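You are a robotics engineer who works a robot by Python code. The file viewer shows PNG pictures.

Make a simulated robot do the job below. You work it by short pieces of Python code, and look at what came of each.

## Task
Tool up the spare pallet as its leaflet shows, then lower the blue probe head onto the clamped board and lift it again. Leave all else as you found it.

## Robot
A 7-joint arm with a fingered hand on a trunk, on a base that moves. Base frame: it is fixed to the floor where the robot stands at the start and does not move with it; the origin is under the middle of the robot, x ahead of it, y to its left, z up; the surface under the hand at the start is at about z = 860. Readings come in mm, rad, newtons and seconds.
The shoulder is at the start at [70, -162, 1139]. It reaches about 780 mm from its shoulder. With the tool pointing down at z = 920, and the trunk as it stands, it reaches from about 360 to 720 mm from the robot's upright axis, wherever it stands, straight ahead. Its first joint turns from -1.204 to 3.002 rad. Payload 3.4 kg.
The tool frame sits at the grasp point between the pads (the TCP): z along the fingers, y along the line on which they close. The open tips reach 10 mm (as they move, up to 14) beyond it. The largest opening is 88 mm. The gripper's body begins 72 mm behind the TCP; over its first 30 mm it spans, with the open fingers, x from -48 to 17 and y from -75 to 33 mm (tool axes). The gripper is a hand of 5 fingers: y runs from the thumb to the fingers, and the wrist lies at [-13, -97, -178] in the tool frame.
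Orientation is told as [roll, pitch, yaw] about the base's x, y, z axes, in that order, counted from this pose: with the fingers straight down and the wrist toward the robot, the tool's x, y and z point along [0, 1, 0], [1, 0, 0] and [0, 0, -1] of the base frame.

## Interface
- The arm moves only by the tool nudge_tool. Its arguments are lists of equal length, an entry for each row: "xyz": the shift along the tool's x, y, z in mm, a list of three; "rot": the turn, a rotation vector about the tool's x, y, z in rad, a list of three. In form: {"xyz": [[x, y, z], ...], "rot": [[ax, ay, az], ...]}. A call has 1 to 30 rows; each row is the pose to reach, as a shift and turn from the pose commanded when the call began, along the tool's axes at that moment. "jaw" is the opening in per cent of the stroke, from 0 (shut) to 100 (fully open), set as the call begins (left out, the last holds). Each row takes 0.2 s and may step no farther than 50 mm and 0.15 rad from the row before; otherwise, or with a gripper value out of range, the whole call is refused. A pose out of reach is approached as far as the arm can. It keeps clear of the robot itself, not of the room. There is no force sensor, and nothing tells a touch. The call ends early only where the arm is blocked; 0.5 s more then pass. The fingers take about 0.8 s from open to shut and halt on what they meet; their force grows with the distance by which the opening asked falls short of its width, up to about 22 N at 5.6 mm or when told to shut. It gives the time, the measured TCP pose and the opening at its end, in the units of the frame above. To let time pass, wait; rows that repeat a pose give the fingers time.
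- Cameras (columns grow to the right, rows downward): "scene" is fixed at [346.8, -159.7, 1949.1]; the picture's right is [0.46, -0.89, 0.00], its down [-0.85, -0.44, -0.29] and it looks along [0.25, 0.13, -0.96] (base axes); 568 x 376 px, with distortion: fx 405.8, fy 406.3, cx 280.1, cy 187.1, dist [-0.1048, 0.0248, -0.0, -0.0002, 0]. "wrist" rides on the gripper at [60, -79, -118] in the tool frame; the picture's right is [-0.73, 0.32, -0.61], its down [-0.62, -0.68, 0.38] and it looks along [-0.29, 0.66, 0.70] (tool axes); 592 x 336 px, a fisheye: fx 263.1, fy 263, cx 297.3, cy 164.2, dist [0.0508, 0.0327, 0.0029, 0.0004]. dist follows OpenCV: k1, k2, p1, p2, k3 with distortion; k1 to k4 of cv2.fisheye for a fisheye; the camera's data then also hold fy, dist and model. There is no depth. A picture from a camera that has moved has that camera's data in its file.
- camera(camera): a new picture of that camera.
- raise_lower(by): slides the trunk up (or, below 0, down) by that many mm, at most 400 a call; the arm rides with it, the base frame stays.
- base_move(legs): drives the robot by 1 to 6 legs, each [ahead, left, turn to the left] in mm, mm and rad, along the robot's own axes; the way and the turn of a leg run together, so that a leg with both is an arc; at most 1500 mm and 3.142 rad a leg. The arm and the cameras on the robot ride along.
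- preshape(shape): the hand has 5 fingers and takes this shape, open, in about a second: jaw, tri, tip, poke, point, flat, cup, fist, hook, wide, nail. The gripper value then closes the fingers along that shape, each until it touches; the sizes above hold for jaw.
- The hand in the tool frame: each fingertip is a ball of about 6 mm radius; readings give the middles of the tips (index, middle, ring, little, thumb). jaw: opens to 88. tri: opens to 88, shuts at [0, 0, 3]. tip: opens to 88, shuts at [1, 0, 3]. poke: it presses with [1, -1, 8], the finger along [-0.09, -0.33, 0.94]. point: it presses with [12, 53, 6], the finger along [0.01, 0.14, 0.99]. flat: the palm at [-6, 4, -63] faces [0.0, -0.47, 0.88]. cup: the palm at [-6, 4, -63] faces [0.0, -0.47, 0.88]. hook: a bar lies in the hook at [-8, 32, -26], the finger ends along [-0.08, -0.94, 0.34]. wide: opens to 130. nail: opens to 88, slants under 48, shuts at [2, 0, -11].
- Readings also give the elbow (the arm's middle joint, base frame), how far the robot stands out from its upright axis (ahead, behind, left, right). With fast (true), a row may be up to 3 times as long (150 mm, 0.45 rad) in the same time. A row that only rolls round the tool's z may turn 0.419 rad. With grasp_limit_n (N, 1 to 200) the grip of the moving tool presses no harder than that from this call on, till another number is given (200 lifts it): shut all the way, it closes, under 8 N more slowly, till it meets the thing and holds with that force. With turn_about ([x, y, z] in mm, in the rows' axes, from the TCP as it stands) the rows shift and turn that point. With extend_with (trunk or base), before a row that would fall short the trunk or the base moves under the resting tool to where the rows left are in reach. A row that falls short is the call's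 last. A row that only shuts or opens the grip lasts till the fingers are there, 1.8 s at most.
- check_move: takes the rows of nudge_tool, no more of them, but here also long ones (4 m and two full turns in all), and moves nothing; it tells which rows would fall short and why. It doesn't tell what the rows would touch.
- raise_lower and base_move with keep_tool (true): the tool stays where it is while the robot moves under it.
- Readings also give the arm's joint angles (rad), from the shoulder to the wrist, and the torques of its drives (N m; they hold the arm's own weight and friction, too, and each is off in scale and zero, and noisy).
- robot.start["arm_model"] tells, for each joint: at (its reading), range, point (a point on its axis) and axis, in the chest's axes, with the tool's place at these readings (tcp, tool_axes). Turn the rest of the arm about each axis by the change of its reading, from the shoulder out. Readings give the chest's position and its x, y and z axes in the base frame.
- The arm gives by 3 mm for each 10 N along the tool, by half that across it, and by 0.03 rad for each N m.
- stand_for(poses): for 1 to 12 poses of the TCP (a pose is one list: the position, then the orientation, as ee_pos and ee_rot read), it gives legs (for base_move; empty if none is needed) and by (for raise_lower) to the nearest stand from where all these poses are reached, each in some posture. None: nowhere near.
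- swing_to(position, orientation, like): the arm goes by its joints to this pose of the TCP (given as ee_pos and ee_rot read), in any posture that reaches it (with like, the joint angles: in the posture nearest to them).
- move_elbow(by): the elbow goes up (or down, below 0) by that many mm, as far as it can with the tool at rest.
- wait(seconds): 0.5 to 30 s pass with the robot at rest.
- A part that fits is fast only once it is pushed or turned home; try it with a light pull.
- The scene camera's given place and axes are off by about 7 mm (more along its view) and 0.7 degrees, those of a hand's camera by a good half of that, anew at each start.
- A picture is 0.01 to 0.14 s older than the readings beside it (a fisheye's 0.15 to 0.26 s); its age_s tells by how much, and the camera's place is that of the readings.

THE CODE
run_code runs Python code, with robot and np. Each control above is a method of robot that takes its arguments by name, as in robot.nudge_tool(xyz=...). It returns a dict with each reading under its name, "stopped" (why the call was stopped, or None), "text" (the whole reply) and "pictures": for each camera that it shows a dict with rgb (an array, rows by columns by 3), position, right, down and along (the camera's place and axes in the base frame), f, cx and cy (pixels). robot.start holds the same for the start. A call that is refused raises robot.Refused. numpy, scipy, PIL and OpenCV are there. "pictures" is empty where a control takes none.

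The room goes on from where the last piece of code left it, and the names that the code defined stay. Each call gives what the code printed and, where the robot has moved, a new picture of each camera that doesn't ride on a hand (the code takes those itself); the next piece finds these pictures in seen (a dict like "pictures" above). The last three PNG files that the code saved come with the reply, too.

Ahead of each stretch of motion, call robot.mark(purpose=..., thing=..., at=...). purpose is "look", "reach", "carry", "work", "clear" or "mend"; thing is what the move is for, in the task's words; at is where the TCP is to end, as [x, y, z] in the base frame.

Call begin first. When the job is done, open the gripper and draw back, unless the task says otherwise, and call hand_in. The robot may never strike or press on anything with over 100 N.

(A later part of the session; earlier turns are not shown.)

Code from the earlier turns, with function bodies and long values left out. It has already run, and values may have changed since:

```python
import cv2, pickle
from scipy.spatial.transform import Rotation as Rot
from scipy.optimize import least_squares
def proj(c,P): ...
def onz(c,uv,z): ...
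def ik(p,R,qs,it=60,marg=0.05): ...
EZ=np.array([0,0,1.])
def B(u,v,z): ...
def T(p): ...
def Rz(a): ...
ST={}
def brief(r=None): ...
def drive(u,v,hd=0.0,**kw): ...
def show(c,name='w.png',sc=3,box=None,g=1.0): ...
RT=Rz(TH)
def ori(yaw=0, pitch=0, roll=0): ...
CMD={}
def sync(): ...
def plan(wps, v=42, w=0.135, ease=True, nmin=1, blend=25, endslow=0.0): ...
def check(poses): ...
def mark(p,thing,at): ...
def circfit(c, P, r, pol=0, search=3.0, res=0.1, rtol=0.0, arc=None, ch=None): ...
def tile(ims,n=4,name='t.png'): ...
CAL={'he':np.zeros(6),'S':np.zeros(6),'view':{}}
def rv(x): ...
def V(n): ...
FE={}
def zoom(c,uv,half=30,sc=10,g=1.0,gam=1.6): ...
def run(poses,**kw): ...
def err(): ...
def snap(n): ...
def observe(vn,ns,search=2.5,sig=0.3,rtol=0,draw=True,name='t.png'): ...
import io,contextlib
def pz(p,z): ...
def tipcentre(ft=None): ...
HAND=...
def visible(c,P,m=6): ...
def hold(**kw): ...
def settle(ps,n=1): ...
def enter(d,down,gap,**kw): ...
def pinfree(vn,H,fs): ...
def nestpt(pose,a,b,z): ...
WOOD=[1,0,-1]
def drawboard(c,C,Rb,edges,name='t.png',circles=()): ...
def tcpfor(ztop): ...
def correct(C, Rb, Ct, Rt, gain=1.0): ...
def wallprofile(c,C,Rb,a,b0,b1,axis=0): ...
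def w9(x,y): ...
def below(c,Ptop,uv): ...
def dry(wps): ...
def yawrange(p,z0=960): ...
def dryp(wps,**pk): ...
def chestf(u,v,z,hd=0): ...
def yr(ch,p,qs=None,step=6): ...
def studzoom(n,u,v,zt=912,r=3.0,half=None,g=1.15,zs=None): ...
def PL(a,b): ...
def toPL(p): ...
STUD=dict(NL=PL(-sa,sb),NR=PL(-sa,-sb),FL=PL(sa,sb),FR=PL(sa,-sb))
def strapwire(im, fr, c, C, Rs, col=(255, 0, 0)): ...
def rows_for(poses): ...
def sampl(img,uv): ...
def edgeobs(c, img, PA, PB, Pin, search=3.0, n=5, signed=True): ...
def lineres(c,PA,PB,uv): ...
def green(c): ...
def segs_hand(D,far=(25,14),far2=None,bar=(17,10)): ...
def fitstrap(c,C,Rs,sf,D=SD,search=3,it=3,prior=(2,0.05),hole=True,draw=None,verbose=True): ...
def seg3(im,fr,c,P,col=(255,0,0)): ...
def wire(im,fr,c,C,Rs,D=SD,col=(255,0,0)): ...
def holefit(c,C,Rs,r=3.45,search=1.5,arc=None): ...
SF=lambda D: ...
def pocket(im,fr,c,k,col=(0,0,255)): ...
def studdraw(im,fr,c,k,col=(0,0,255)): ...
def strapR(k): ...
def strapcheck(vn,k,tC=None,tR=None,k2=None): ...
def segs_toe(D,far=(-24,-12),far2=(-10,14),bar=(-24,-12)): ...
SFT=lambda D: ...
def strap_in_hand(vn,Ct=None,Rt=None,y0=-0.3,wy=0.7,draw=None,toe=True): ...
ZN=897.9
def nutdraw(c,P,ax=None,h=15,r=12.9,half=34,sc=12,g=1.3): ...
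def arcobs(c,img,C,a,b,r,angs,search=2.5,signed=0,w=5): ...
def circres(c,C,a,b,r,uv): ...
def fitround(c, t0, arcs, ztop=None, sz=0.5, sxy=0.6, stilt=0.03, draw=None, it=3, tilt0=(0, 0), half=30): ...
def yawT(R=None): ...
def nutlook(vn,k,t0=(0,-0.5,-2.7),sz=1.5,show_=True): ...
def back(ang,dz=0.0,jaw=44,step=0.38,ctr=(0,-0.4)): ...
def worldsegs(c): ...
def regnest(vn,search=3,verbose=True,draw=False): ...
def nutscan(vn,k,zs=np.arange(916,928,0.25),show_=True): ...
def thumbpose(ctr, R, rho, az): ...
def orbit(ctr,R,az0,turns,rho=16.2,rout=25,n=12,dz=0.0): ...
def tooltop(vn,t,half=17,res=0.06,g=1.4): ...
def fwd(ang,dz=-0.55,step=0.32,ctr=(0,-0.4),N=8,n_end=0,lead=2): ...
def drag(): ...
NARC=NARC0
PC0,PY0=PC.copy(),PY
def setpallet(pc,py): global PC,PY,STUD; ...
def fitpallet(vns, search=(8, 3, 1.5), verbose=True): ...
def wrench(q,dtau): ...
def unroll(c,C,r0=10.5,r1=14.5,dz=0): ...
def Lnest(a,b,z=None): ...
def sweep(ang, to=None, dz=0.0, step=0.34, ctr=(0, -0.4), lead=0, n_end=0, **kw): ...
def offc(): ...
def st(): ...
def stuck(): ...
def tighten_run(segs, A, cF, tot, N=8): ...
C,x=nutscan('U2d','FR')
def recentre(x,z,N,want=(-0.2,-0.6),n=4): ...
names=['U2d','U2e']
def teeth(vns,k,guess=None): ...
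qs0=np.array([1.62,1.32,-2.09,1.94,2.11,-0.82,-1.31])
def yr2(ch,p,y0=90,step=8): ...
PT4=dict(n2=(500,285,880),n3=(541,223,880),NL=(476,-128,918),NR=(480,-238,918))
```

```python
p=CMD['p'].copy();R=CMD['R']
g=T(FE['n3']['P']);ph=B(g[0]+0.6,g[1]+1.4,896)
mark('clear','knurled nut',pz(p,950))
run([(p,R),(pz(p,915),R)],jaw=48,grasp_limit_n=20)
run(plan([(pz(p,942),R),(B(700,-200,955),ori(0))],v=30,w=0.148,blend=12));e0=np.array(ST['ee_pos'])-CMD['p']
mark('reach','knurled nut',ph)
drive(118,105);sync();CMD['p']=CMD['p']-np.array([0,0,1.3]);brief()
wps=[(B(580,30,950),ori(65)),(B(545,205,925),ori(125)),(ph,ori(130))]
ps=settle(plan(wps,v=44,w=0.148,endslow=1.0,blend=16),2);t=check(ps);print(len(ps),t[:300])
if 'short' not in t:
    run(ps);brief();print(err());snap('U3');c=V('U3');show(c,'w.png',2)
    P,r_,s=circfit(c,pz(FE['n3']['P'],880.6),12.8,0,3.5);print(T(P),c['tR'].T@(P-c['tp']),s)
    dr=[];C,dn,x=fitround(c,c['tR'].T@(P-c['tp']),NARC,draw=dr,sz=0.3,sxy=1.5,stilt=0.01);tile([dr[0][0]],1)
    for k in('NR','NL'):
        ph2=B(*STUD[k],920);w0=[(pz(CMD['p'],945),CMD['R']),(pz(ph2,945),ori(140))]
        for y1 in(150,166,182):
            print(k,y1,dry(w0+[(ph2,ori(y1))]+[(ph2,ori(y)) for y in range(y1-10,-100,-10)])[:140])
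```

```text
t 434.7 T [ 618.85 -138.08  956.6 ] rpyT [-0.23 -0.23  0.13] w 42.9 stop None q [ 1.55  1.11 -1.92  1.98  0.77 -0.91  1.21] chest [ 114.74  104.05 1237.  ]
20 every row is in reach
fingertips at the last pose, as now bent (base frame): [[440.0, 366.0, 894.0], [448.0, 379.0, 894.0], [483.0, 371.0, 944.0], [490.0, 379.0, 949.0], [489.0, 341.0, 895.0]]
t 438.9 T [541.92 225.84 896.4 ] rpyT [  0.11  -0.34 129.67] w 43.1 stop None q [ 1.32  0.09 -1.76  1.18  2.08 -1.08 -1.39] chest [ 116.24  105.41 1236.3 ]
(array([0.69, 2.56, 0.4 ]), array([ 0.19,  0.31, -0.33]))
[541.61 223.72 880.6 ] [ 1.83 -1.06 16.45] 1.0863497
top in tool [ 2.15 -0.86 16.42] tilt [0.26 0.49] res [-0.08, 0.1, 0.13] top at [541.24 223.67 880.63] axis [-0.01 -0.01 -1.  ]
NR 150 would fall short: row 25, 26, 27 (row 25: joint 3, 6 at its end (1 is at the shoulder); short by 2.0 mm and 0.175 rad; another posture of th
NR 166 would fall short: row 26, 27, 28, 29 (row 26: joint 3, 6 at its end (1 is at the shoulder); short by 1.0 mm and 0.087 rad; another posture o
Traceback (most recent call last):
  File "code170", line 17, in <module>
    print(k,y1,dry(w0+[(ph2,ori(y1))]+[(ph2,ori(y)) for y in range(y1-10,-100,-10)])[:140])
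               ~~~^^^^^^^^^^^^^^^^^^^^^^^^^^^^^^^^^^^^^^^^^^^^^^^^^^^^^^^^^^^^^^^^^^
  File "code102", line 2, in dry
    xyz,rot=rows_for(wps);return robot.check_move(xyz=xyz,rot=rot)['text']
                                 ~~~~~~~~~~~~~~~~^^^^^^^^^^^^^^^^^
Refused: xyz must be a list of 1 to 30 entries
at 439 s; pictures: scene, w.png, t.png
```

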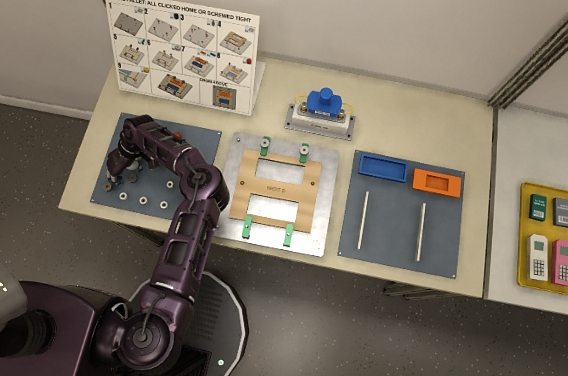

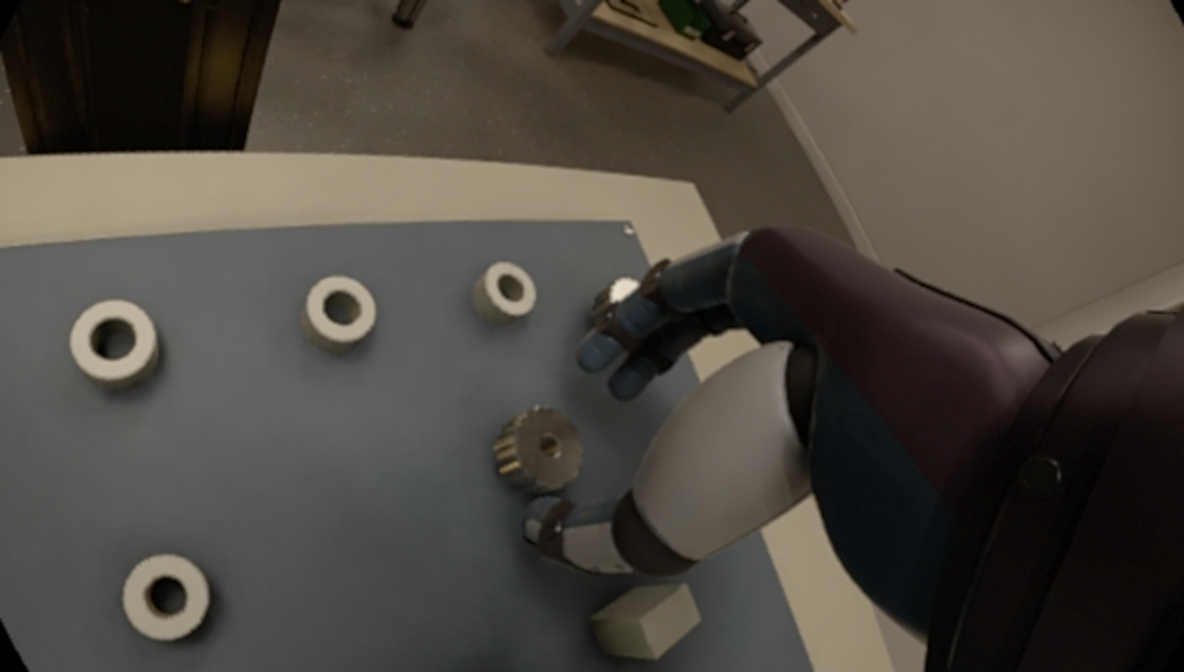

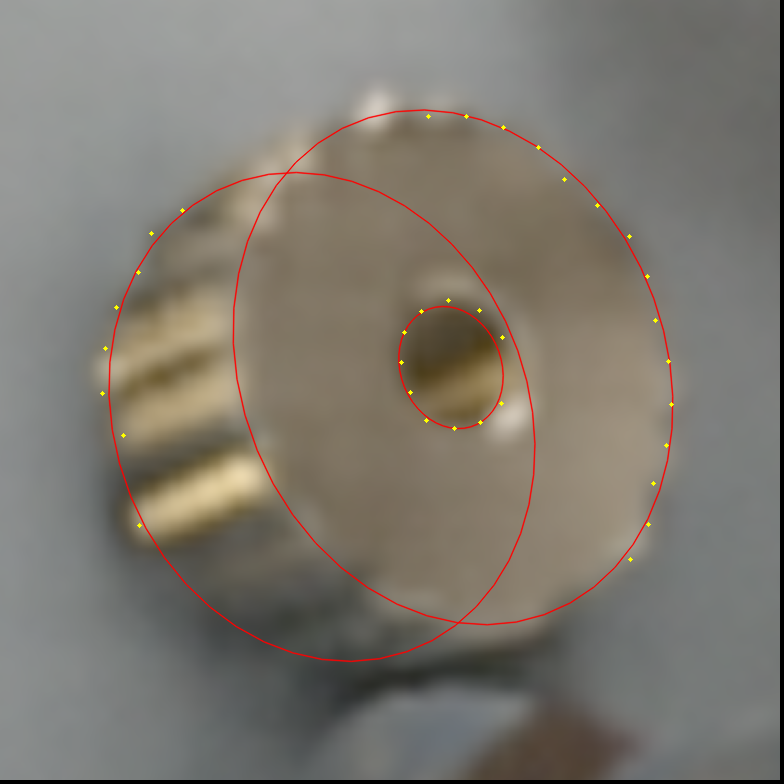

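```python
R=CMD['R'];pg=pz(CMD['p']+R@np.array([1.9,-0.4,0]),877.8)
mark('reach','knurled nut',pg)
run(plan([(pg,R)],v=9),jaw=42)
hold(jaw=0,grasp_limit_n=7);brief();print(tipcentre(),err())
su,sv=STUD['NR'];Rh_=ori(162);ph=B(su+0.5,sv-0.5,930)
wps=[(pz(pg,905),R),(B(535,170,935),R),(B(495,-130,955),ori(150)),(B(su+1,sv+8,948),Rh_),(ph,Rh_)]
ps=settle(plan(wps,v=44,w=0.148,endslow=1.2,blend=14),3);t=check(ps);print(len(ps),t[:300])
def nuthover(vn,k):
    c=V(vn);dr=[];C,dn,x=fitround(c,[-0.3,-0.5,-2.8],NARC,draw=dr,sxy=1.0);print('top off',T(C)[:2]-STUD[k],'bottom',T(C+dn*14)[:2]-STUD[k],T(C+dn*14)[2])
    z,fr=zoom(c,proj(c,c['tp']-[0,0,14])[0],52,8,1.4,1.8);wire(z,fr,c,B(*STUD[k],904.5),strapR(k));studdraw(z,fr,c,k);pocket(z,fr,c,k);tile([dr[0][0],z],2);return C,dn,x
if 'short' not in t:
    mark('carry','knurled nut',ph)
    run(ps);brief();print(err(),tipcentre());snap('U3h');regnest('U3h');c=V('U3h');show(c,'w.png',2)
    C,dn,x=nuthover('U3h','NR')
```

```text
t 441.2 T [541.6  224.27 879.2 ] rpyT [  0.11  -0.34 129.56] w 20.6 stop None q [ 1.28  0.08 -1.76  1.15  2.06 -1.07 -1.42] chest [ 116.34  105.38 1236.3 ]
(array([ 1.35, -0.8 ]), np.float64(16.54659998966125)) (array([1.57, 2.51, 1.4 ]), array([ 0.19,  0.31, -0.44]))
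17 would fall short: row 12, 13 (row 12: joint 3, 6 at its end (1 is at the shoulder); short by 5.0 mm and 0.017 rad; another posture of the arm reaches the last pose; with extend_with the robot looks for a place from which the rows are in reach)
fingertips at the last pose, as now bent (base frame): [
at 441 s; pictures: scene
```

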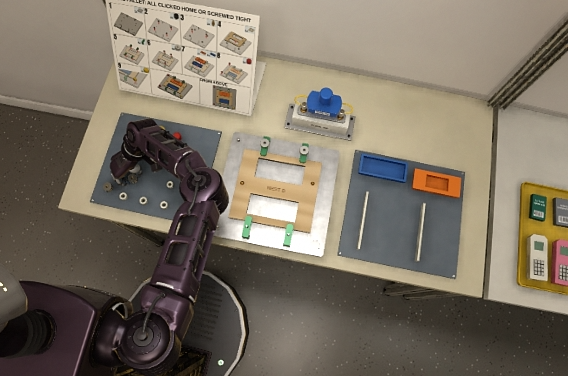

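```python
for y1 in(160,156,152,146):
    Rh_=ori(y1)
    wps=[(pz(pg,905),R),(B(535,170,932),R),(B(495,-130,948),ori(140)),(B(su+1,sv+8,943),ori(y1-6)),(ph,Rh_)]
    ps=settle(plan(wps,v=44,w=0.148,endslow=1.2,blend=14),3);t=check(ps);print(y1,len(ps),t[:120])
    if 'short' not in t: break
if 'short' not in t:
    mark('carry','knurled nut',ph)
    run(ps);brief();print(err(),tipcentre());snap('U3h');regnest('U3h');c=V('U3h');show(c,'w.png',2)
    C,dn,x=nuthover('U3h','NR')
```

```text
160 18 every row is in reach
fingertips at the last pose, as now bent (base frame): [[508.0, -111.0, 928.0], [512.0, -97.0, 928
t 444.9 T [ 479.25 -237.95  932.  ] rpyT [  0.06   0.17 159.64] w 19.1 stop None q [ 1.9   0.96 -2.57  1.51  2.27 -1.41 -2.62] chest [ 115.26  103.29 1233.8 ]
(array([-0.3 ,  0.88,  2.  ]), array([-0.11, -0.14, -0.36])) (array([ 2.47, -0.55]), np.float64(16.915398799309006))
reg U3h [ 1.21  0.54 -3.27 -1.59 -0.33 -0.29] n 12 med 0.14
top in tool [ 1.79  0.38 -3.26] tilt [1.01 0.33] res [-0.11, 0.15, 0.28] top at [ 479.61 -239.58  931.19] axis [ 0.02 -0.01 -1.  ]
top off [ 0.56 -1.25] bottom [ 0.8  -1.44] 917.1909999719371
at 445 s; pictures: scene, w.png, t.png
```

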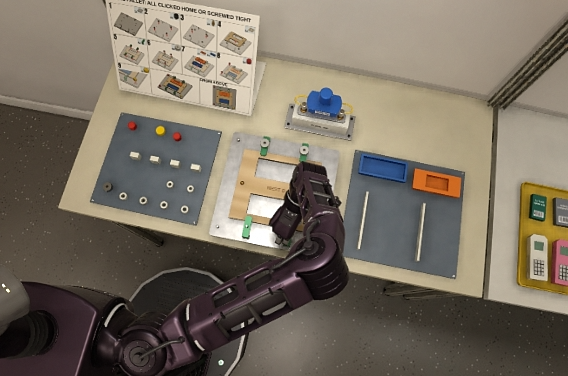

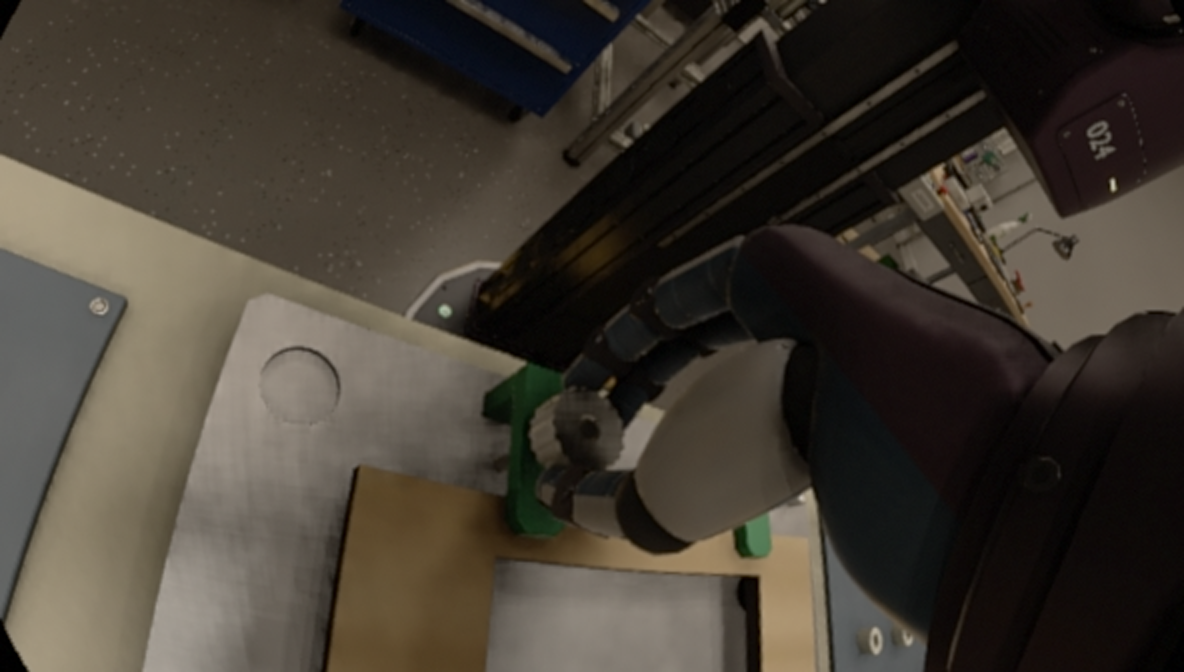

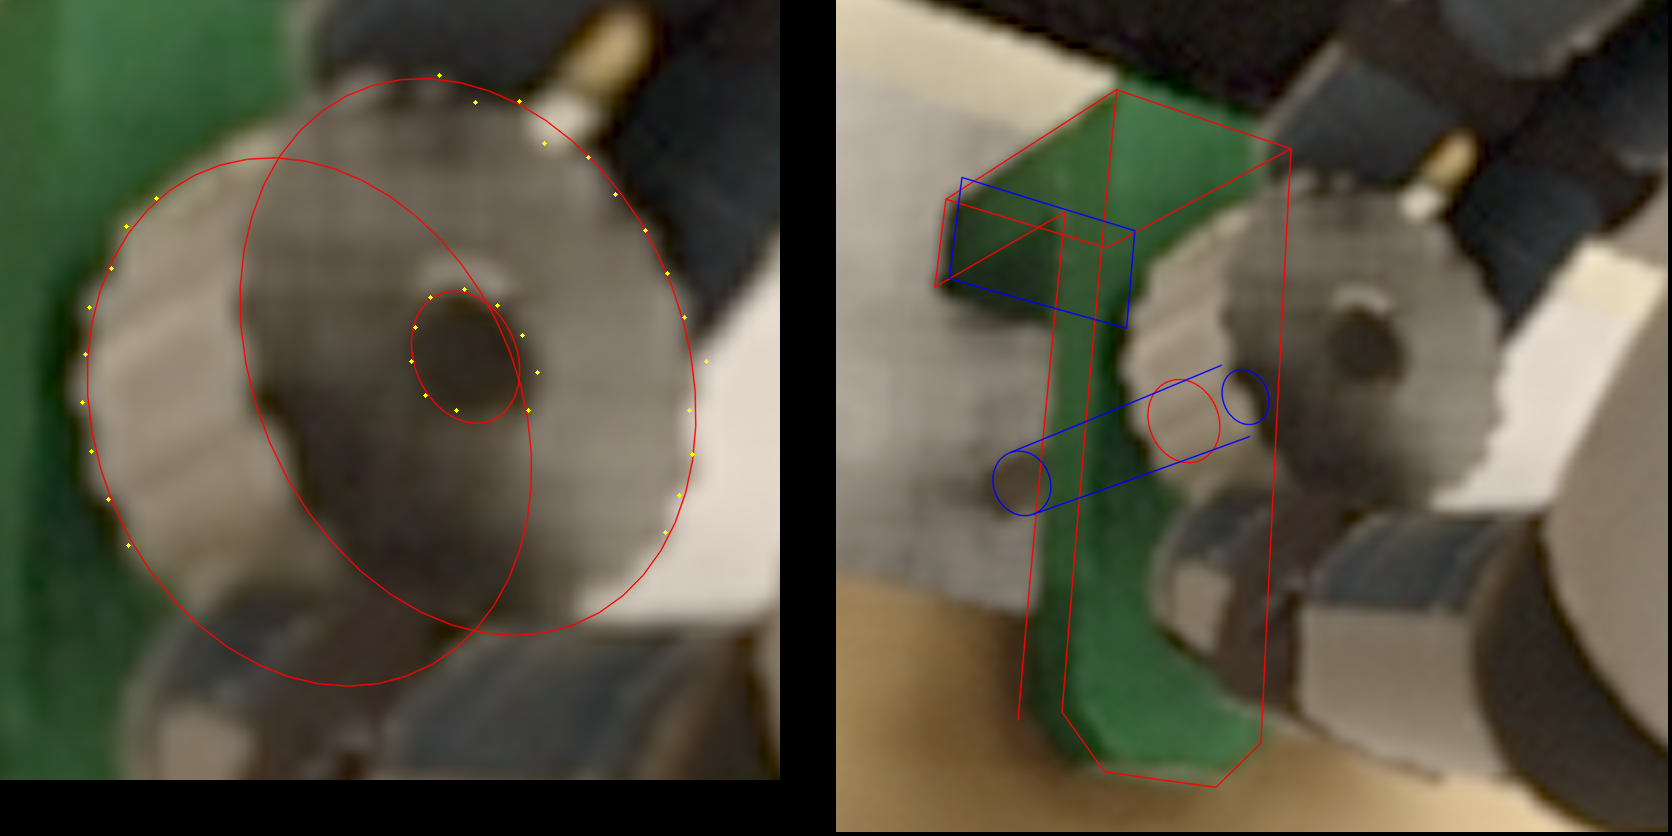

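```python
CAL['view'].pop('U3h',None);c=V('U3h');ims=observe('U3h',['yrec'],search=4,rtol=0.8)
def edgelist(c,search=5):
    img=c['rgbf']@np.array(WOOD,np.float32);out={}
    E={'near':((-100,-106),(-100,-72),(-95,-90),0),'nearM':((-100,0),(-100,38),(-95,20),0),'nearL':((-100,72),(-100,106),(-95,90),0),'right':((-96,-110),(-20,-110),(-60,-105),1),'left':((-96,110),(-20,110),(-60,105),1),'wnear':((-80.4,-60),(-80.4,60),(-85,0),0),'wright':((-77,-65),(-28,-65),(-50,-70),1),'wleft':((-77,65),(-28,65),(-50,70),1),'wmid':((-24.5,-60),(-24.5,60),(-20,0),0)}
    for k,(a,b,i,ax) in E.items():
        o=[uv for uv,g in edgeobs(c,img,Lnest(*a),Lnest(*b),Lnest(*i),search,6) if g>6 and cv2.pointPolygonTest(HAND,(float(uv[0]),float(uv[1])),True)<-3]
        if o: L=np.array([toPL(T(p)) for p in onz(c,np.array(o),ZN)]);print(k,np.round(L[:,ax]-a[ax]+(0.7 if ax else 0),1))
edgelist(c)
C,dn,x=nuthover('U3h','NR');tile(ims,1,'w.png')
```

```text
U3h yrec d [-0.51 -0.4 ] r 13.35 s 1.64
near [-1.9 -1.9 -2.  -2.  -2.1 -2.2]
right [0.6 0.5 0.5 0.4]
left [7.6 6.9 6.4 5.9 5.4]
wnear [-2.3 -2. ]
wright [1.5 1.3 1.3]
wleft [5.3 4.9 4.9 4.7]
top in tool [ 1.79  0.38 -3.26] tilt [1.01 0.33] res [-0.11, 0.15, 0.28] top at [ 478.29 -239.79  934.46] axis [ 0.02 -0.01 -1.  ]
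top off [-0.75 -1.46] bottom [-0.51 -1.64] 920.4582668705881
at 445 s; pictures: t.png, w.png
```

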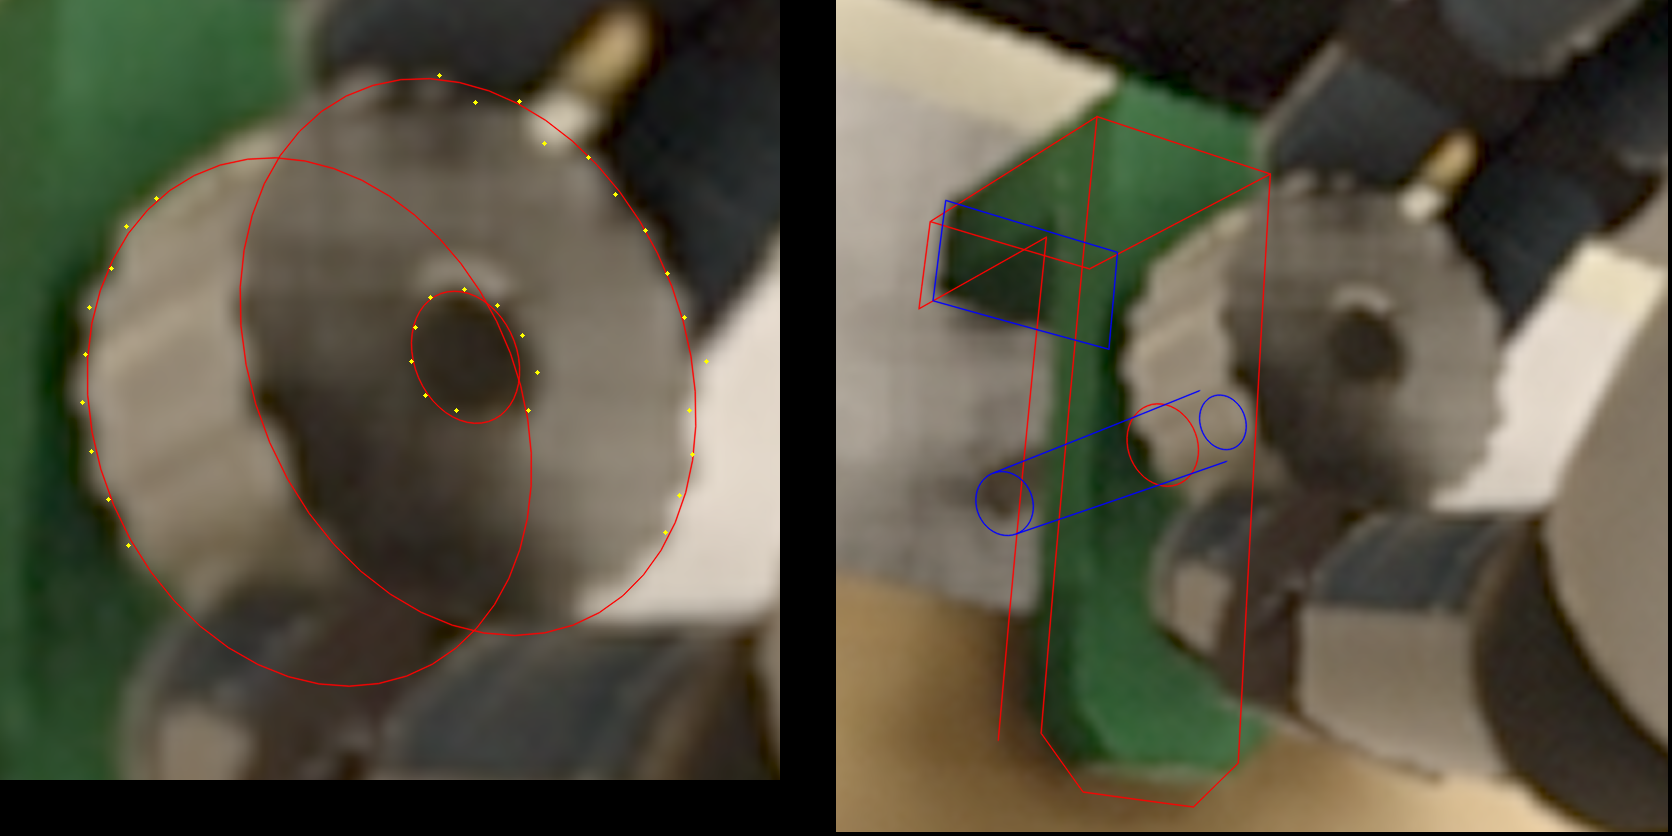

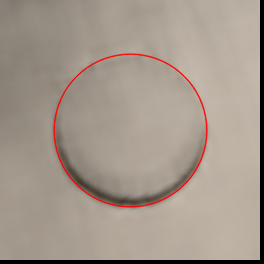

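```python
def nestsegs():
    S=[]
    def add(A,Bq,I,n):
        A,Bq,I=[np.r_[v,0.] for v in(A,Bq,I)]
        for i in range(n): S.append((A+(Bq-A)*i/n,A+(Bq-A)*(i+1)/n,I+(Bq-A)*((i+.5)/n-.5)))
    for s in(1,-1):
        for b0,b1 in((-106,-72),(-38,38),(72,106)): add((s*100,b0),(s*100,b1),(s*95,(b0+b1)/2),3)
        add((-96,s*110),(96,s*110),(0,s*105),12)
        add((s*80.4,-61),(s*80.4,61),(s*85,0),8);add((s*24.5,-61),(s*24.5,61),(s*20,0),8)
        for t in(1,-1): add((s*28,t*65),(s*77,t*65),(s*52,t*70),4)
    return S
def fitnest3(vn,C,Rb,search=(7,3,1.5),thr=6,draw=False,plain=True):
    if plain: CAL['view'].pop(vn,None)
    c=V(vn);img=c['rgbf']@np.array(WOOD,np.float32);C0,R0=C,Rb
    for sr in search:
        ob=[]
        for a,b,i in nestsegs():
            A_,Bq=C+Rb@a,C+Rb@b
            if not(visible(c,A_,5) and visible(c,Bq,5)): continue
            o=edgeobs(c,img,A_,Bq,C+Rb@i,sr,1)
            if o and o[0][1]>thr: ob.append((a,b,o[0][0]))
        def res(x):
            Rr=rv(x[3:]/1000)@R0;return np.r_[[lineres(c,C0+x[:3]+Rr@a,C0+x[:3]+Rr@b,uv)[0]/0.3 for a,b,uv in ob],x[:3]/5,x[3:]/30]
        r=least_squares(res,np.zeros(6),loss='soft_l1',f_scale=1.2);C=C0+r.x[:3];Rb=rv(r.x[3:]/1000)@R0
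    sd=np.sqrt(np.diag(np.linalg.inv(r.jac.T@r.jac)))
    print(vn,'nest',T(C),'rpy',np.degrees(Rot.from_matrix(RT.T@Rb).as_euler('xyz')),'n',len(ob),'med',round(float(np.median(np.abs(r.fun[:len(ob)])))*0.3,2),'z at straps',{k:round(float((C+Rb@[a,b,0])[2]),1) for k,(a,b) in dict(NL=(-94,55),NR=(-94,-55),FL=(94,55),FR=(94,-55)).items()})
    return C,Rb
for vn,pc,py in(('S3h',PC0,0.96),('S4h',PC0,0.96),('U1h',PC0,0.96),('U1o',(597.4,-182.4),0.5),('U1t',(597.4,-185.2),0.2),('U2h',(598,-184.8),0.25),('U2i',(597,-184.8),0.25),('U2b',(595,-184.7),0.4),('U2d',(594,-179.6),1.87),('U3h',(594,-179.6),1.87)):
    fitnest3(vn,B(pc[0],pc[1]-0.7,ZN+(1.5 if vn in('U3h','U2d') else 0)),RT@Rz(np.radians(py)))
```

```text
S3h nest [ 601.95 -181.21  897.5 ] rpy [-0.03 -0.03  1.02] n 64 med 0.19 z at straps {'NL': 897.4, 'NR': 897.5, 'FL': 897.5, 'FR': 897.6}
S4h nest [ 602.52 -180.36  898.37] rpy [-0.14 -0.28  0.87] n 39 med 0.18 z at straps {'NL': 897.8, 'NR': 898.0, 'FL': 898.7, 'FR': 898.9}
U1h nest [ 602.58 -180.83  898.25] rpy [-0.09 -0.13  0.9 ] n 46 med 0.17 z at straps {'NL': 898.0, 'NR': 898.1, 'FL': 898.4, 'FR': 898.5}
U1o nest [ 597.4  -182.96  898.75] rpy [-0.17  0.36  0.63] n 38 med 0.29 z at straps {'NL': 899.2, 'NR': 899.5, 'FL': 898.0, 'FR': 898.3}
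U1t nest [ 597.29 -185.79  899.63] rpy [0.08 0.7  0.28] n 39 med 0.25 z at straps {'NL': 900.9, 'NR': 900.7, 'FL': 898.6, 'FR': 898.4}
U2h nest [ 597.75 -185.44  898.57] rpy [0.   0.86 0.34] n 66 med 0.17 z at straps {'NL': 900.0, 'NR': 900.0, 'FL': 897.2, 'FR': 897.2}
U2i nest [ 595.76 -185.43  897.84] rpy [-0.1   0.85  0.44] n 61 med 0.19 z at straps {'NL': 899.1, 'NR': 899.3, 'FL': 896.4, 'FR': 896.5}
U2b nest [ 594.86 -185.44  898.2 ] rpy [-0.08  0.79  0.49] n 60 med 0.21 z at straps {'NL': 899.4, 'NR': 899.6, 'FL': 896.8, 'FR': 897.0}
U2d nest [ 593.75 -180.35  899.1 ] rpy [-0.16  0.68  1.94] n 60 med 0.17 z at straps {'NL': 900.1, 'NR': 900.4, 'FL': 897.8, 'FR': 898.1}
U3h nest [ 592.28 -180.12  899.84] rpy [0.51 0.74 1.85] n 13 med 0.07 z at straps {'NL': 901.5, 'NR': 900.6, 'FL': 899.1, 'FR': 898.1}
at 445 s; pictures: none, as the robot has not moved
```

```python
mark('carry','knurled nut',CMD['p']-[0,0,10])
enter(B(0.1,1.5,0),10.5,4);hold();brief();print(err(),tipcentre());snap('U3i');c=V('U3i');ims=observe('U3i',['yrec'],search=4,rtol=0.8)
dr=[];C,dn,x=fitround(c,[1.8,0.2,-3.8],NARC,draw=dr,sxy=1.0,sz=1.0);print('top off',T(C)[:2]-STUD['NR'])
z,fr=zoom(c,proj(c,c['tp']-[0,0,14])[0],52,8,1.4,1.8);studdraw(z,fr,c,'NR');pocket(z,fr,c,'NR');tile([dr[0][0],z],2)
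print(dry([(CMD['p'],ori(y)) for y in range(150,-75,-10)])[:160])
```

```text
t 446.7 T [ 479.45 -236.03  922.3 ] rpyT [  0.    -0.11 159.69] w 18.3 stop None q [ 1.85  0.96 -2.53  1.5   2.25 -1.4  -2.62] chest [ 114.13  104.11 1235.  ]
(array([-0.2,  1.3,  2.8]), array([ 0.04,  0.11, -0.31])) (array([ 1.47, -0.51]), np.float64(17.128649933908562))
U3i yrec d [ 0.34 -0.11] r 13.31 s 1.64
top in tool [ 2.05  0.1  -3.73] tilt [-0.28  0.8 ] res [-0.07, 0.04, 0.15] top at [ 478.36 -238.14  925.99] axis [-0.01 -0.01 -1.  ]
top off [-0.69  0.19]
would fall short: row 23 (row 23: joint 3, 6 at its end (1 is at the shoulder); short by 2.0 mm and 0.175 rad; another posture of the arm reaches the last pose;
at 447 s; pictures: scene, t.png
```

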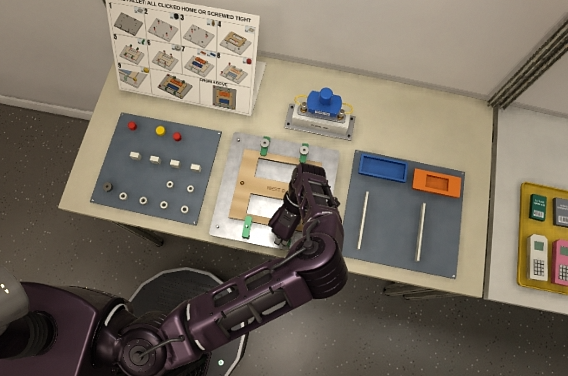

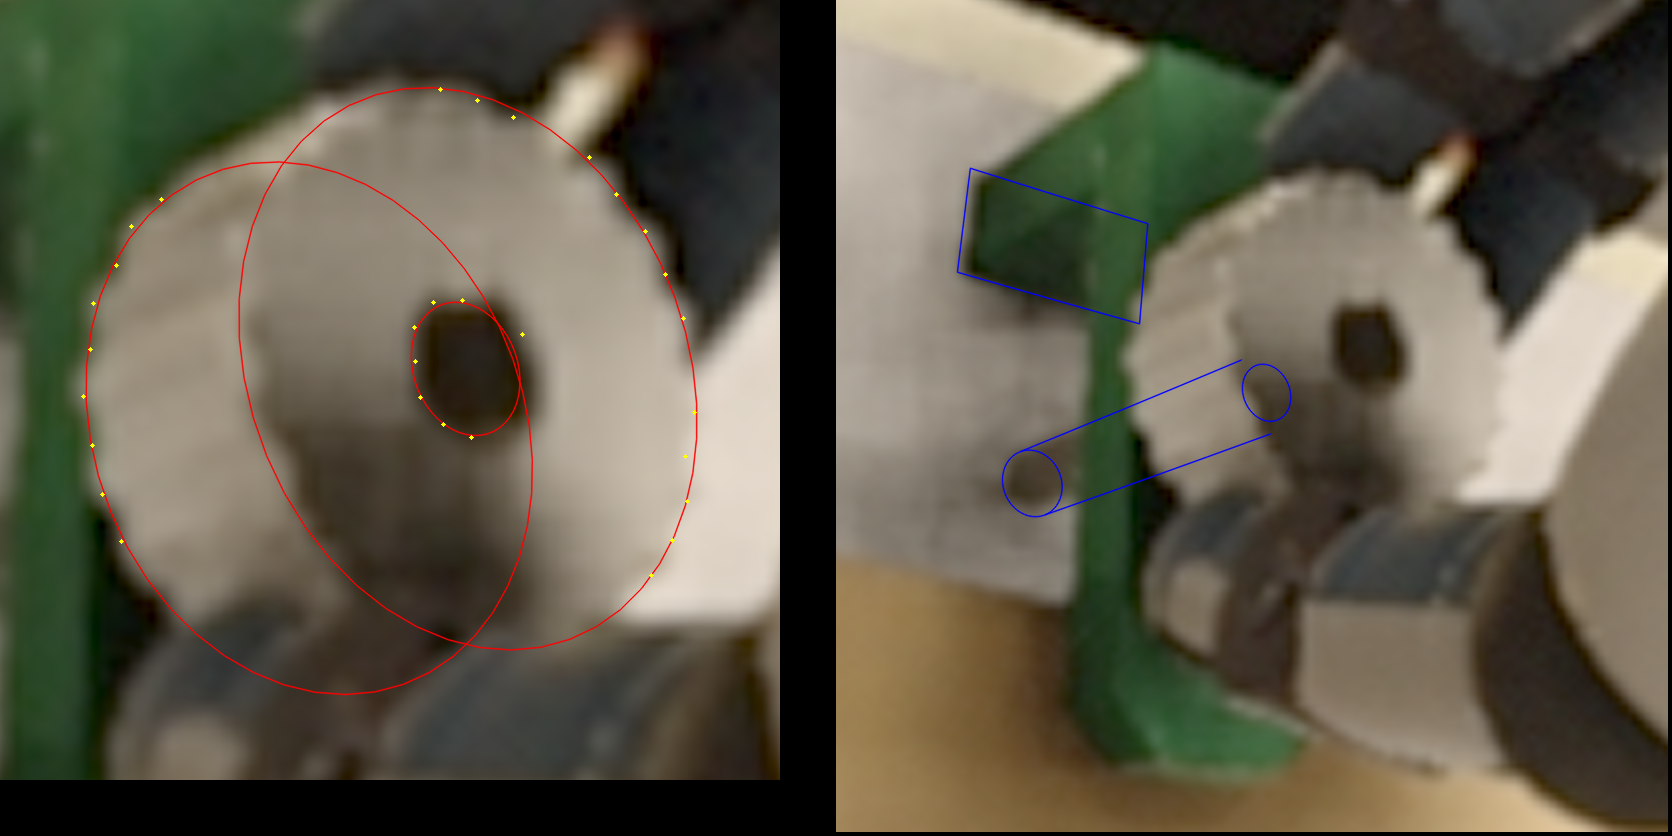

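```python
def nutfind(vn,zt,rng=5.0):
    CAL['view'].pop(vn,None);c=V(vn);img=np.sqrt(np.maximum(c['rgbf'],0)+4);a,b=c['tR'][:,0],c['tR'][:,1];a=a-EZ*a[2];b=b-EZ*b[2]
    pts=[];sg=[]
    def sc(C):
        s=0
        for d,r,an,sg,_ in NARC:
            t=np.radians(an)[:,None];D=np.cos(t)*a+np.sin(t)*b;uv=np.r_[proj(c,C-EZ*d+D*(r+.5)),proj(c,C-EZ*d+D*(r-.5))].astype(np.float32)
            v=cv2.remap(img.astype(np.float32),uv[None,:,0],uv[None,:,1],cv2.INTER_LINEAR)[0];g=v[:len(an)]-v[len(an):]
            s+=np.sqrt(np.linalg.norm(g,axis=1)).mean() if not sg else np.sqrt(np.maximum(g.mean(1),0)*1.7).mean()
        return s
    g=np.arange(-rng,rng+.01,0.6);s,i,j=max((sc(pz(c['tp'],zt)+i*a+j*b),i,j) for i in g for j in g)
    with contextlib.redirect_stdout(io.StringIO()):
        C,dn,x=fitround(c,c['tR'].T@(pz(c['tp'],zt)+i*a+j*b-c['tp']),NARC,sz=0.5,sxy=1.0)
    return C,x,s
WANT=np.array([-0.1,-0.6]);NS=[0]
def cycle(A,zt,ang=None,N=8,grip=4.5,step=0.3):
    # turn back by A, centre on the nut (top at zt), grip, turn on by ang
    sweep(-A,step=0.36,lead=1,n_end=2,ctr=tuple(WANT),jaw=42,grasp_limit_n=20)
    NS[0]+=1;vn='C%d'%NS[0];snap(vn);C,x,s=nutfind(vn,zt);d=x[:2]-WANT
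    print(vn,'nut',T(C),'in tool',x[:3],'s',round(s,2),end=' | ')
    if np.linalg.norm(d)>4.5: raise RuntimeError('far off')
    p=CMD['p']+CMD['R']@np.array([d[0],d[1],0])*0.9+[0,0,np.clip(-x[2]-grip,-2,2)]
    run([(p,CMD['R'])]*2,jaw=0,grasp_limit_n=N)
    ang=A if ang is None else ang
    if ang>0: sweep(ang,dz=-np.degrees(ang)/360,step=step,ctr=tuple(WANT))
    st();return C
A=np.radians(216)
mark('work','knurled nut',CMD['p']-[0,0,4])
run([(CMD['p']-[0,0,1.2],CMD['R'])])
sweep(A,dz=-0.5,step=0.28,ctr=(2.0,0.1));st();tot=216
CMD_keep=CMD['p'].copy()
p_c=CMD['p']+CMD['R']@np.array([2.0,0.1,0])
sweep(-A,to=p_c,dz=1.0,step=0.36,lead=1,n_end=2,ctr=tuple(WANT),jaw=44,grasp_limit_n=20)
snap('C0');C,x,s=nutfind('C0',925.0);print(T(C),x,s)
dr=[];fitround(V('C0'),x[:3],NARC,draw=dr);tile([dr[0][0]],1)
```

```text
t 450.5 yaw -56.1 z 920.3 err [-0.61  1.85  2.5 ] w 18.6 drag -0.0 skew 1.9 tq [-0.33, 0.42, 0.1]
[ 477.29 -238.24  924.84] [-0.41  0.38 -4.47  0.02  0.06] 4.6619077
top in tool [-0.44  0.42 -4.38] tilt [0.85 3.17] res [-0.07, 0.06, 0.14] top at [ 477.27 -238.19  924.76] axis [-0.01 -0.06 -1.  ]
at 455 s; pictures: scene, t.png
```

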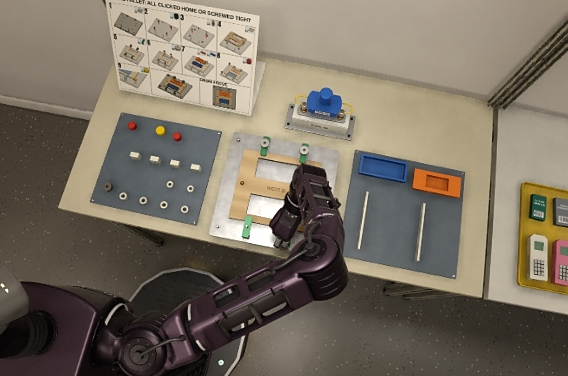

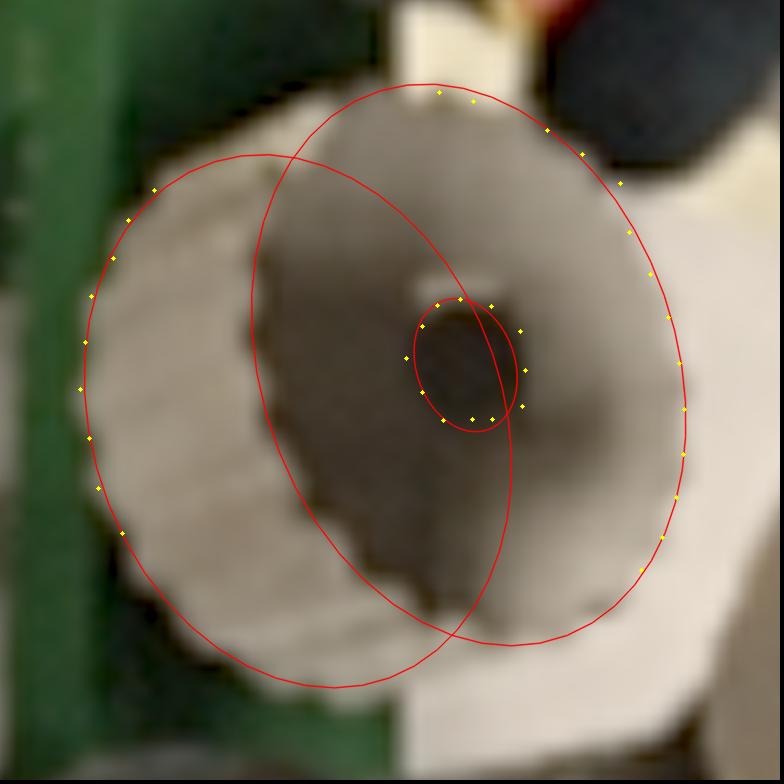

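```python
mark('work','knurled nut',CMD['p']-[0,0,3])
d=x[:2]-WANT;p=CMD['p']+CMD['R']@np.array([d[0],d[1],0])*0.9
run([(p,CMD['R'])]*2,jaw=0,grasp_limit_n=8);sweep(A,dz=-0.6,step=0.3,ctr=tuple(WANT));st();tot+=216
for i in range(3):
    C=cycle(A,925.6-tot/360);tot+=216
    if stuck(): break
print(tot)
```

```text
t 459.8 yaw -56.4 z 919.2 err [-0.63  0.43  1.  ] w 18.2 drag -0.2 skew -1.0 tq [0.2, 0.4, -0.04]
C1 nut [ 478.12 -236.98  924.08] in tool [ 0.03 -0.61 -4.52] s 4.77 | t 469.2 yaw -56.7 z 918.5 err [-0.54  0.74  0.88] w 18.5 drag -1.1 skew -0.7 tq [0.17, 0.46, 0.0]
C2 nut [ 478.63 -236.91  924.1 ] in tool [-0.79 -0.86 -4.33] s 4.59 | t 478.6 yaw -56.7 z 918.0 err [-1.7   0.63  1.15] w 18.8 drag -1.0 skew 0.4 tq [-0.11, 0.46, -0.01]
C3 nut [ 478.08 -237.79  922.72] in tool [ 0.27 -0.62 -4.6 ] s 4.46 | t 487.9 yaw -56.4 z 918.5 err [-1.66 -0.07  2.15] w 19.4 drag 0.0 skew 2.5 tq [-0.3, 0.47, 0.08]
1080
at 488 s; pictures: scene
```

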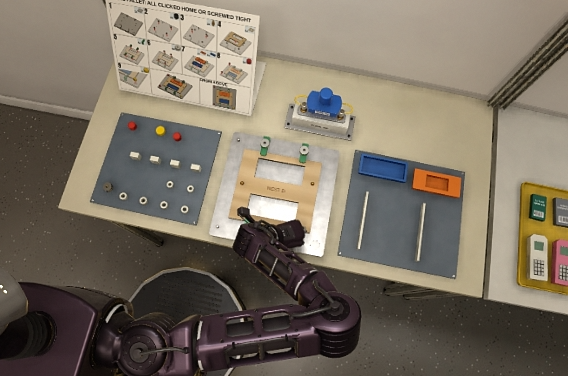

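```python
mark('work','knurled nut',CMD['p']-[0,0,1])
C=cycle(A,925.6-tot/360,ang=np.radians(108),N=10,grip=5.2);tot+=108
if not stuck():
    sweep(np.radians(108),dz=-0.3,step=0.28,ctr=tuple(WANT),n_end=2);st();tot+=108
print(tot);snap('U3a');Cn3,Rn3=fitnest3('U3a',B(593,-180,899),RT@Rot.from_euler('xyz',[0,0.5,1.87],degrees=True).as_matrix());show(V('U3a'),'w.png',2)
```

```text
C4 nut [ 478.43 -236.73  922.57] in tool [-0.29 -0.99 -4.71] s 4.69 | t 495.9 yaw 51.7 z 917.1 err [0.57 0.11 1.54] w 17.6 drag 1.6 skew -0.7 tq [0.77, 0.16, 0.07]
t 498.1 yaw -56.5 z 917.3 err [-2.13  0.74  2.04] w 16.6 drag -1.1 skew 0.7 tq [-0.13, 0.75, 0.07]
1296
U3a nest [ 591.48 -179.24  898.48] rpy [-0.07  0.4   1.77] n 51 med 0.18 z at straps {'NL': 899.1, 'NR': 899.2, 'FL': 897.8, 'FR': 897.9}
at 498 s; pictures: scene, w.png
```

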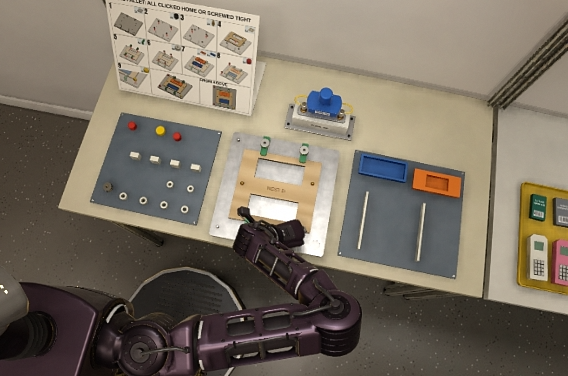

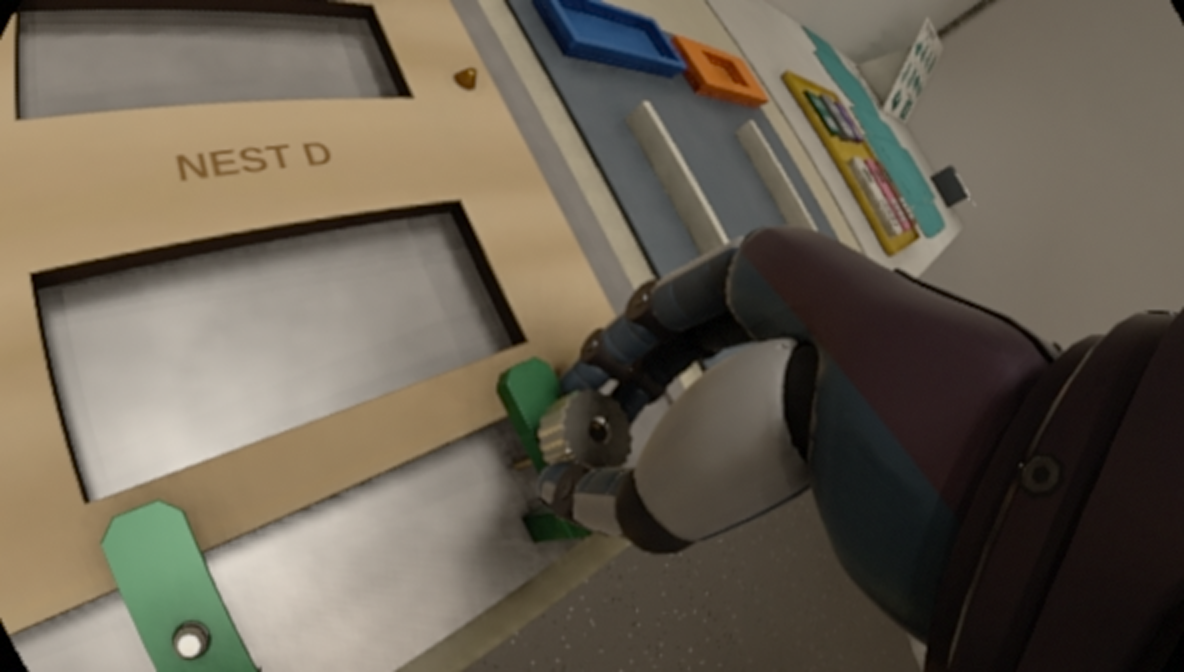

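```python
mark('work','knurled nut',CMD['p']-[0,0,1.5])
def vdrag(vn):
    # angular lag of the fingers on the nut is read from the fingertips; here only the nut's place in the hand
    with contextlib.redirect_stdout(io.StringIO()):
        CAL['view'].pop(vn,None);C,dn,x=fitround(V(vn),[WANT[0],WANT[1],-5.8],NARC,sz=0.8,sxy=1.2)
    return x[:3]
C=cycle(A,925.6-tot/360,ang=np.radians(108),N=13,grip=6.0,step=0.26);tot+=108
for a in(54,54):
    if drag()>2.8 or abs(offc())>4: break
    sweep(np.radians(a),dz=-0.15,step=0.22,ctr=tuple(WANT),n_end=2 if yawT()<0 else 0);tot+=a;print(tot,end=' ');st()
snap('U3b');print(vdrag('U3b'));Cn3,Rn3=fitnest3('U3b',Cn3,Rn3)
```

```text
C5 nut [ 479.08 -236.46  921.9 ] in tool [ 0.24 -0.24 -5.08] s 4.86 | t 506.3 yaw 51.5 z 916.0 err [0.57 0.29 1.96] w 16.0 drag 0.7 skew 0.0 tq [0.45, -0.39, 0.17]
1458 t 508.1 yaw -2.3 z 916.5 err [0.15 0.36 2.61] w 16.1 drag 1.1 skew 0.7 tq [0.24, 0.53, 0.06]
1512 t 509.7 yaw -56.3 z 915.8 err [-0.12  1.52  2.06] w 16.2 drag 2.0 skew -0.5 tq [0.51, 0.04, -0.03]
[-1.56  0.65 -5.02]
U3b nest [ 591.79 -179.53  897.75] rpy [-0.14  0.2   1.75] n 52 med 0.14 z at straps {'NL': 898.0, 'NR': 898.2, 'FL': 897.3, 'FR': 897.5}
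at 510 s; pictures: scene
```

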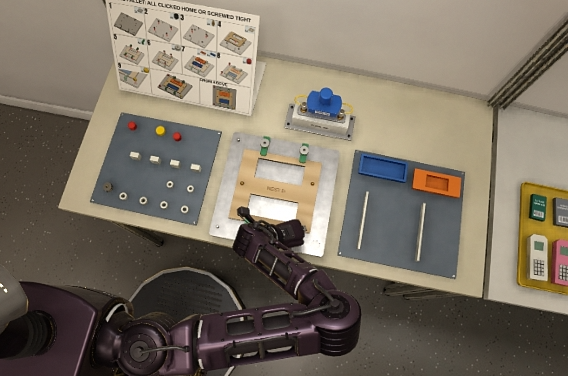

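```python
mark('work','knurled nut',CMD['p'])
C=cycle(np.radians(170),921.3,ang=np.radians(54),N=14,grip=6.0,step=0.22);tot+=54;names=[]
for a in(36,36,36):
    if drag()>2.8 or abs(offc())>4: break
    sweep(np.radians(a),step=0.18,ctr=tuple(WANT),n_end=1);tot+=a;print(tot,end=' ');st()
snap('U3c');sweep(np.radians(9),step=0.14,ctr=tuple(WANT),n_end=3);st();snap('U3d');teeth(['U3c','U3d'],'NR')
```

```text
C6 nut [ 478.79 -237.44  921.15] in tool [-0.39 -1.65 -5.32] s 4.73 | t 516.4 yaw 60.3 z 914.2 err [0.18 2.01 1.29] w 16.6 drag 6.3 skew -4.1 tq [0.29, 0.77, 0.17]
t 517.7 yaw 51.6 z 913.9 err [-0.37  1.86  0.99] w 16.7 drag 4.2 skew -5.8 tq [-0.07, 1.21, 0.21]
U3c nut in tool [-0.53 -1.12 -7.01] at [ 478.78 -237.68  921.39]
U3d nut in tool [-0.53 -2.03 -7.51] at [ 477.58 -238.6   922.6 ]
at 518 s; pictures: scene, t.png
```

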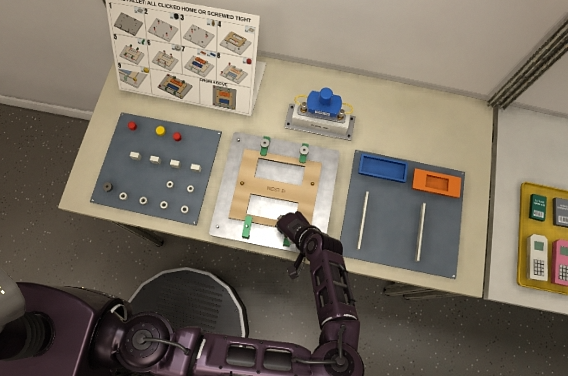

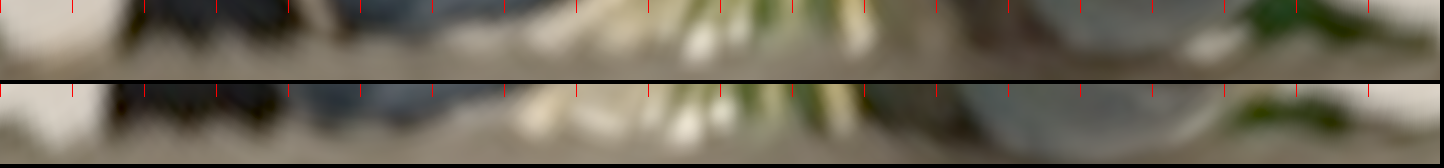

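```python
p=CMD['p'].copy();R=CMD['R']
g=T(FE['n2']['P']);ph=B(g[0]-0.6,g[1]+0.0,896)
mark('clear','knurled nut',pz(p,945))
run([(p,R),(pz(p,915),R)],jaw=48,grasp_limit_n=20)
mark('reach','knurled nut',ph)
wps=[(pz(p,944),R),(B(490,-100,948),ori(85)),(B(499,265,925),ori(130)),(ph,ori(130))]
ps=settle(plan(wps,v=44,w=0.148,endslow=1.0,blend=16),2);t=check(ps);print(len(ps),t[:300])
if 'short' not in t:
    run(ps);brief();print(err());snap('U4');c=V('U4');show(c,'w.png',2)
    C,x,s=nutfind('U4',880.6);print(T(C),x,s)
    dr=[];fitround(V('U4'),x[:3],NARC,draw=dr);tile([dr[0][0]],1)
    ph2=B(*STUD['NL'],920);w0=[(pz(CMD['p'],935),CMD['R']),(pz(ph2,940),ori(150))]
    for y1 in(166,178): print(y1,dry(w0+[(ph2,ori(y1))]+[(ph2,ori(y)) for y in range(y1-10,-80,-10)])[:140])
```

```text
19 every row is in reach
fingertips at the last pose, as now bent (base frame): [[384.0, 415.0, 894.0], [393.0, 427.0, 893.0], [428.0, 419.0, 944.0], [434.0, 427.0, 949.0], [433.0, 390.0, 894.0]]
t 523.9 T [502.05 285.69 895.9 ] rpyT [ -0.06   0.23 129.67] w 41.8 stop None q [ 1.25 -0.04 -1.72  1.19  1.94 -1.03 -1.22] chest [ 116.42  105.67 1243.3 ]
(array([ 2.36,  1.68, -0.1 ]), array([-0.14, -0.19, -0.33]))
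[499.13 284.75 878.94] [ 2.07  1.03 16.81 -0.    0.01] 3.4329338
top in tool [ 1.86  1.34 17.32] tilt [-0.26  0.56] res [-0.16, -0.11, 0.15] top at [499.1  285.13 878.43] axis [-0.01 -0.   -1.  ]
166 would fall short: row 24, 25, 26, 27 (row 24: joint 3, 6 at its end (1 is at the shoulder); short by 2.0 mm and 0.175 rad; the last pose is 
178 would fall short: row 25, 26, 27, 28 (row 25: joint 3, 6 at its end (1 is at the shoulder); short by 2.0 mm and 0.14 rad; the last pose is i
at 524 s; pictures: scene, w.png, t.png
```

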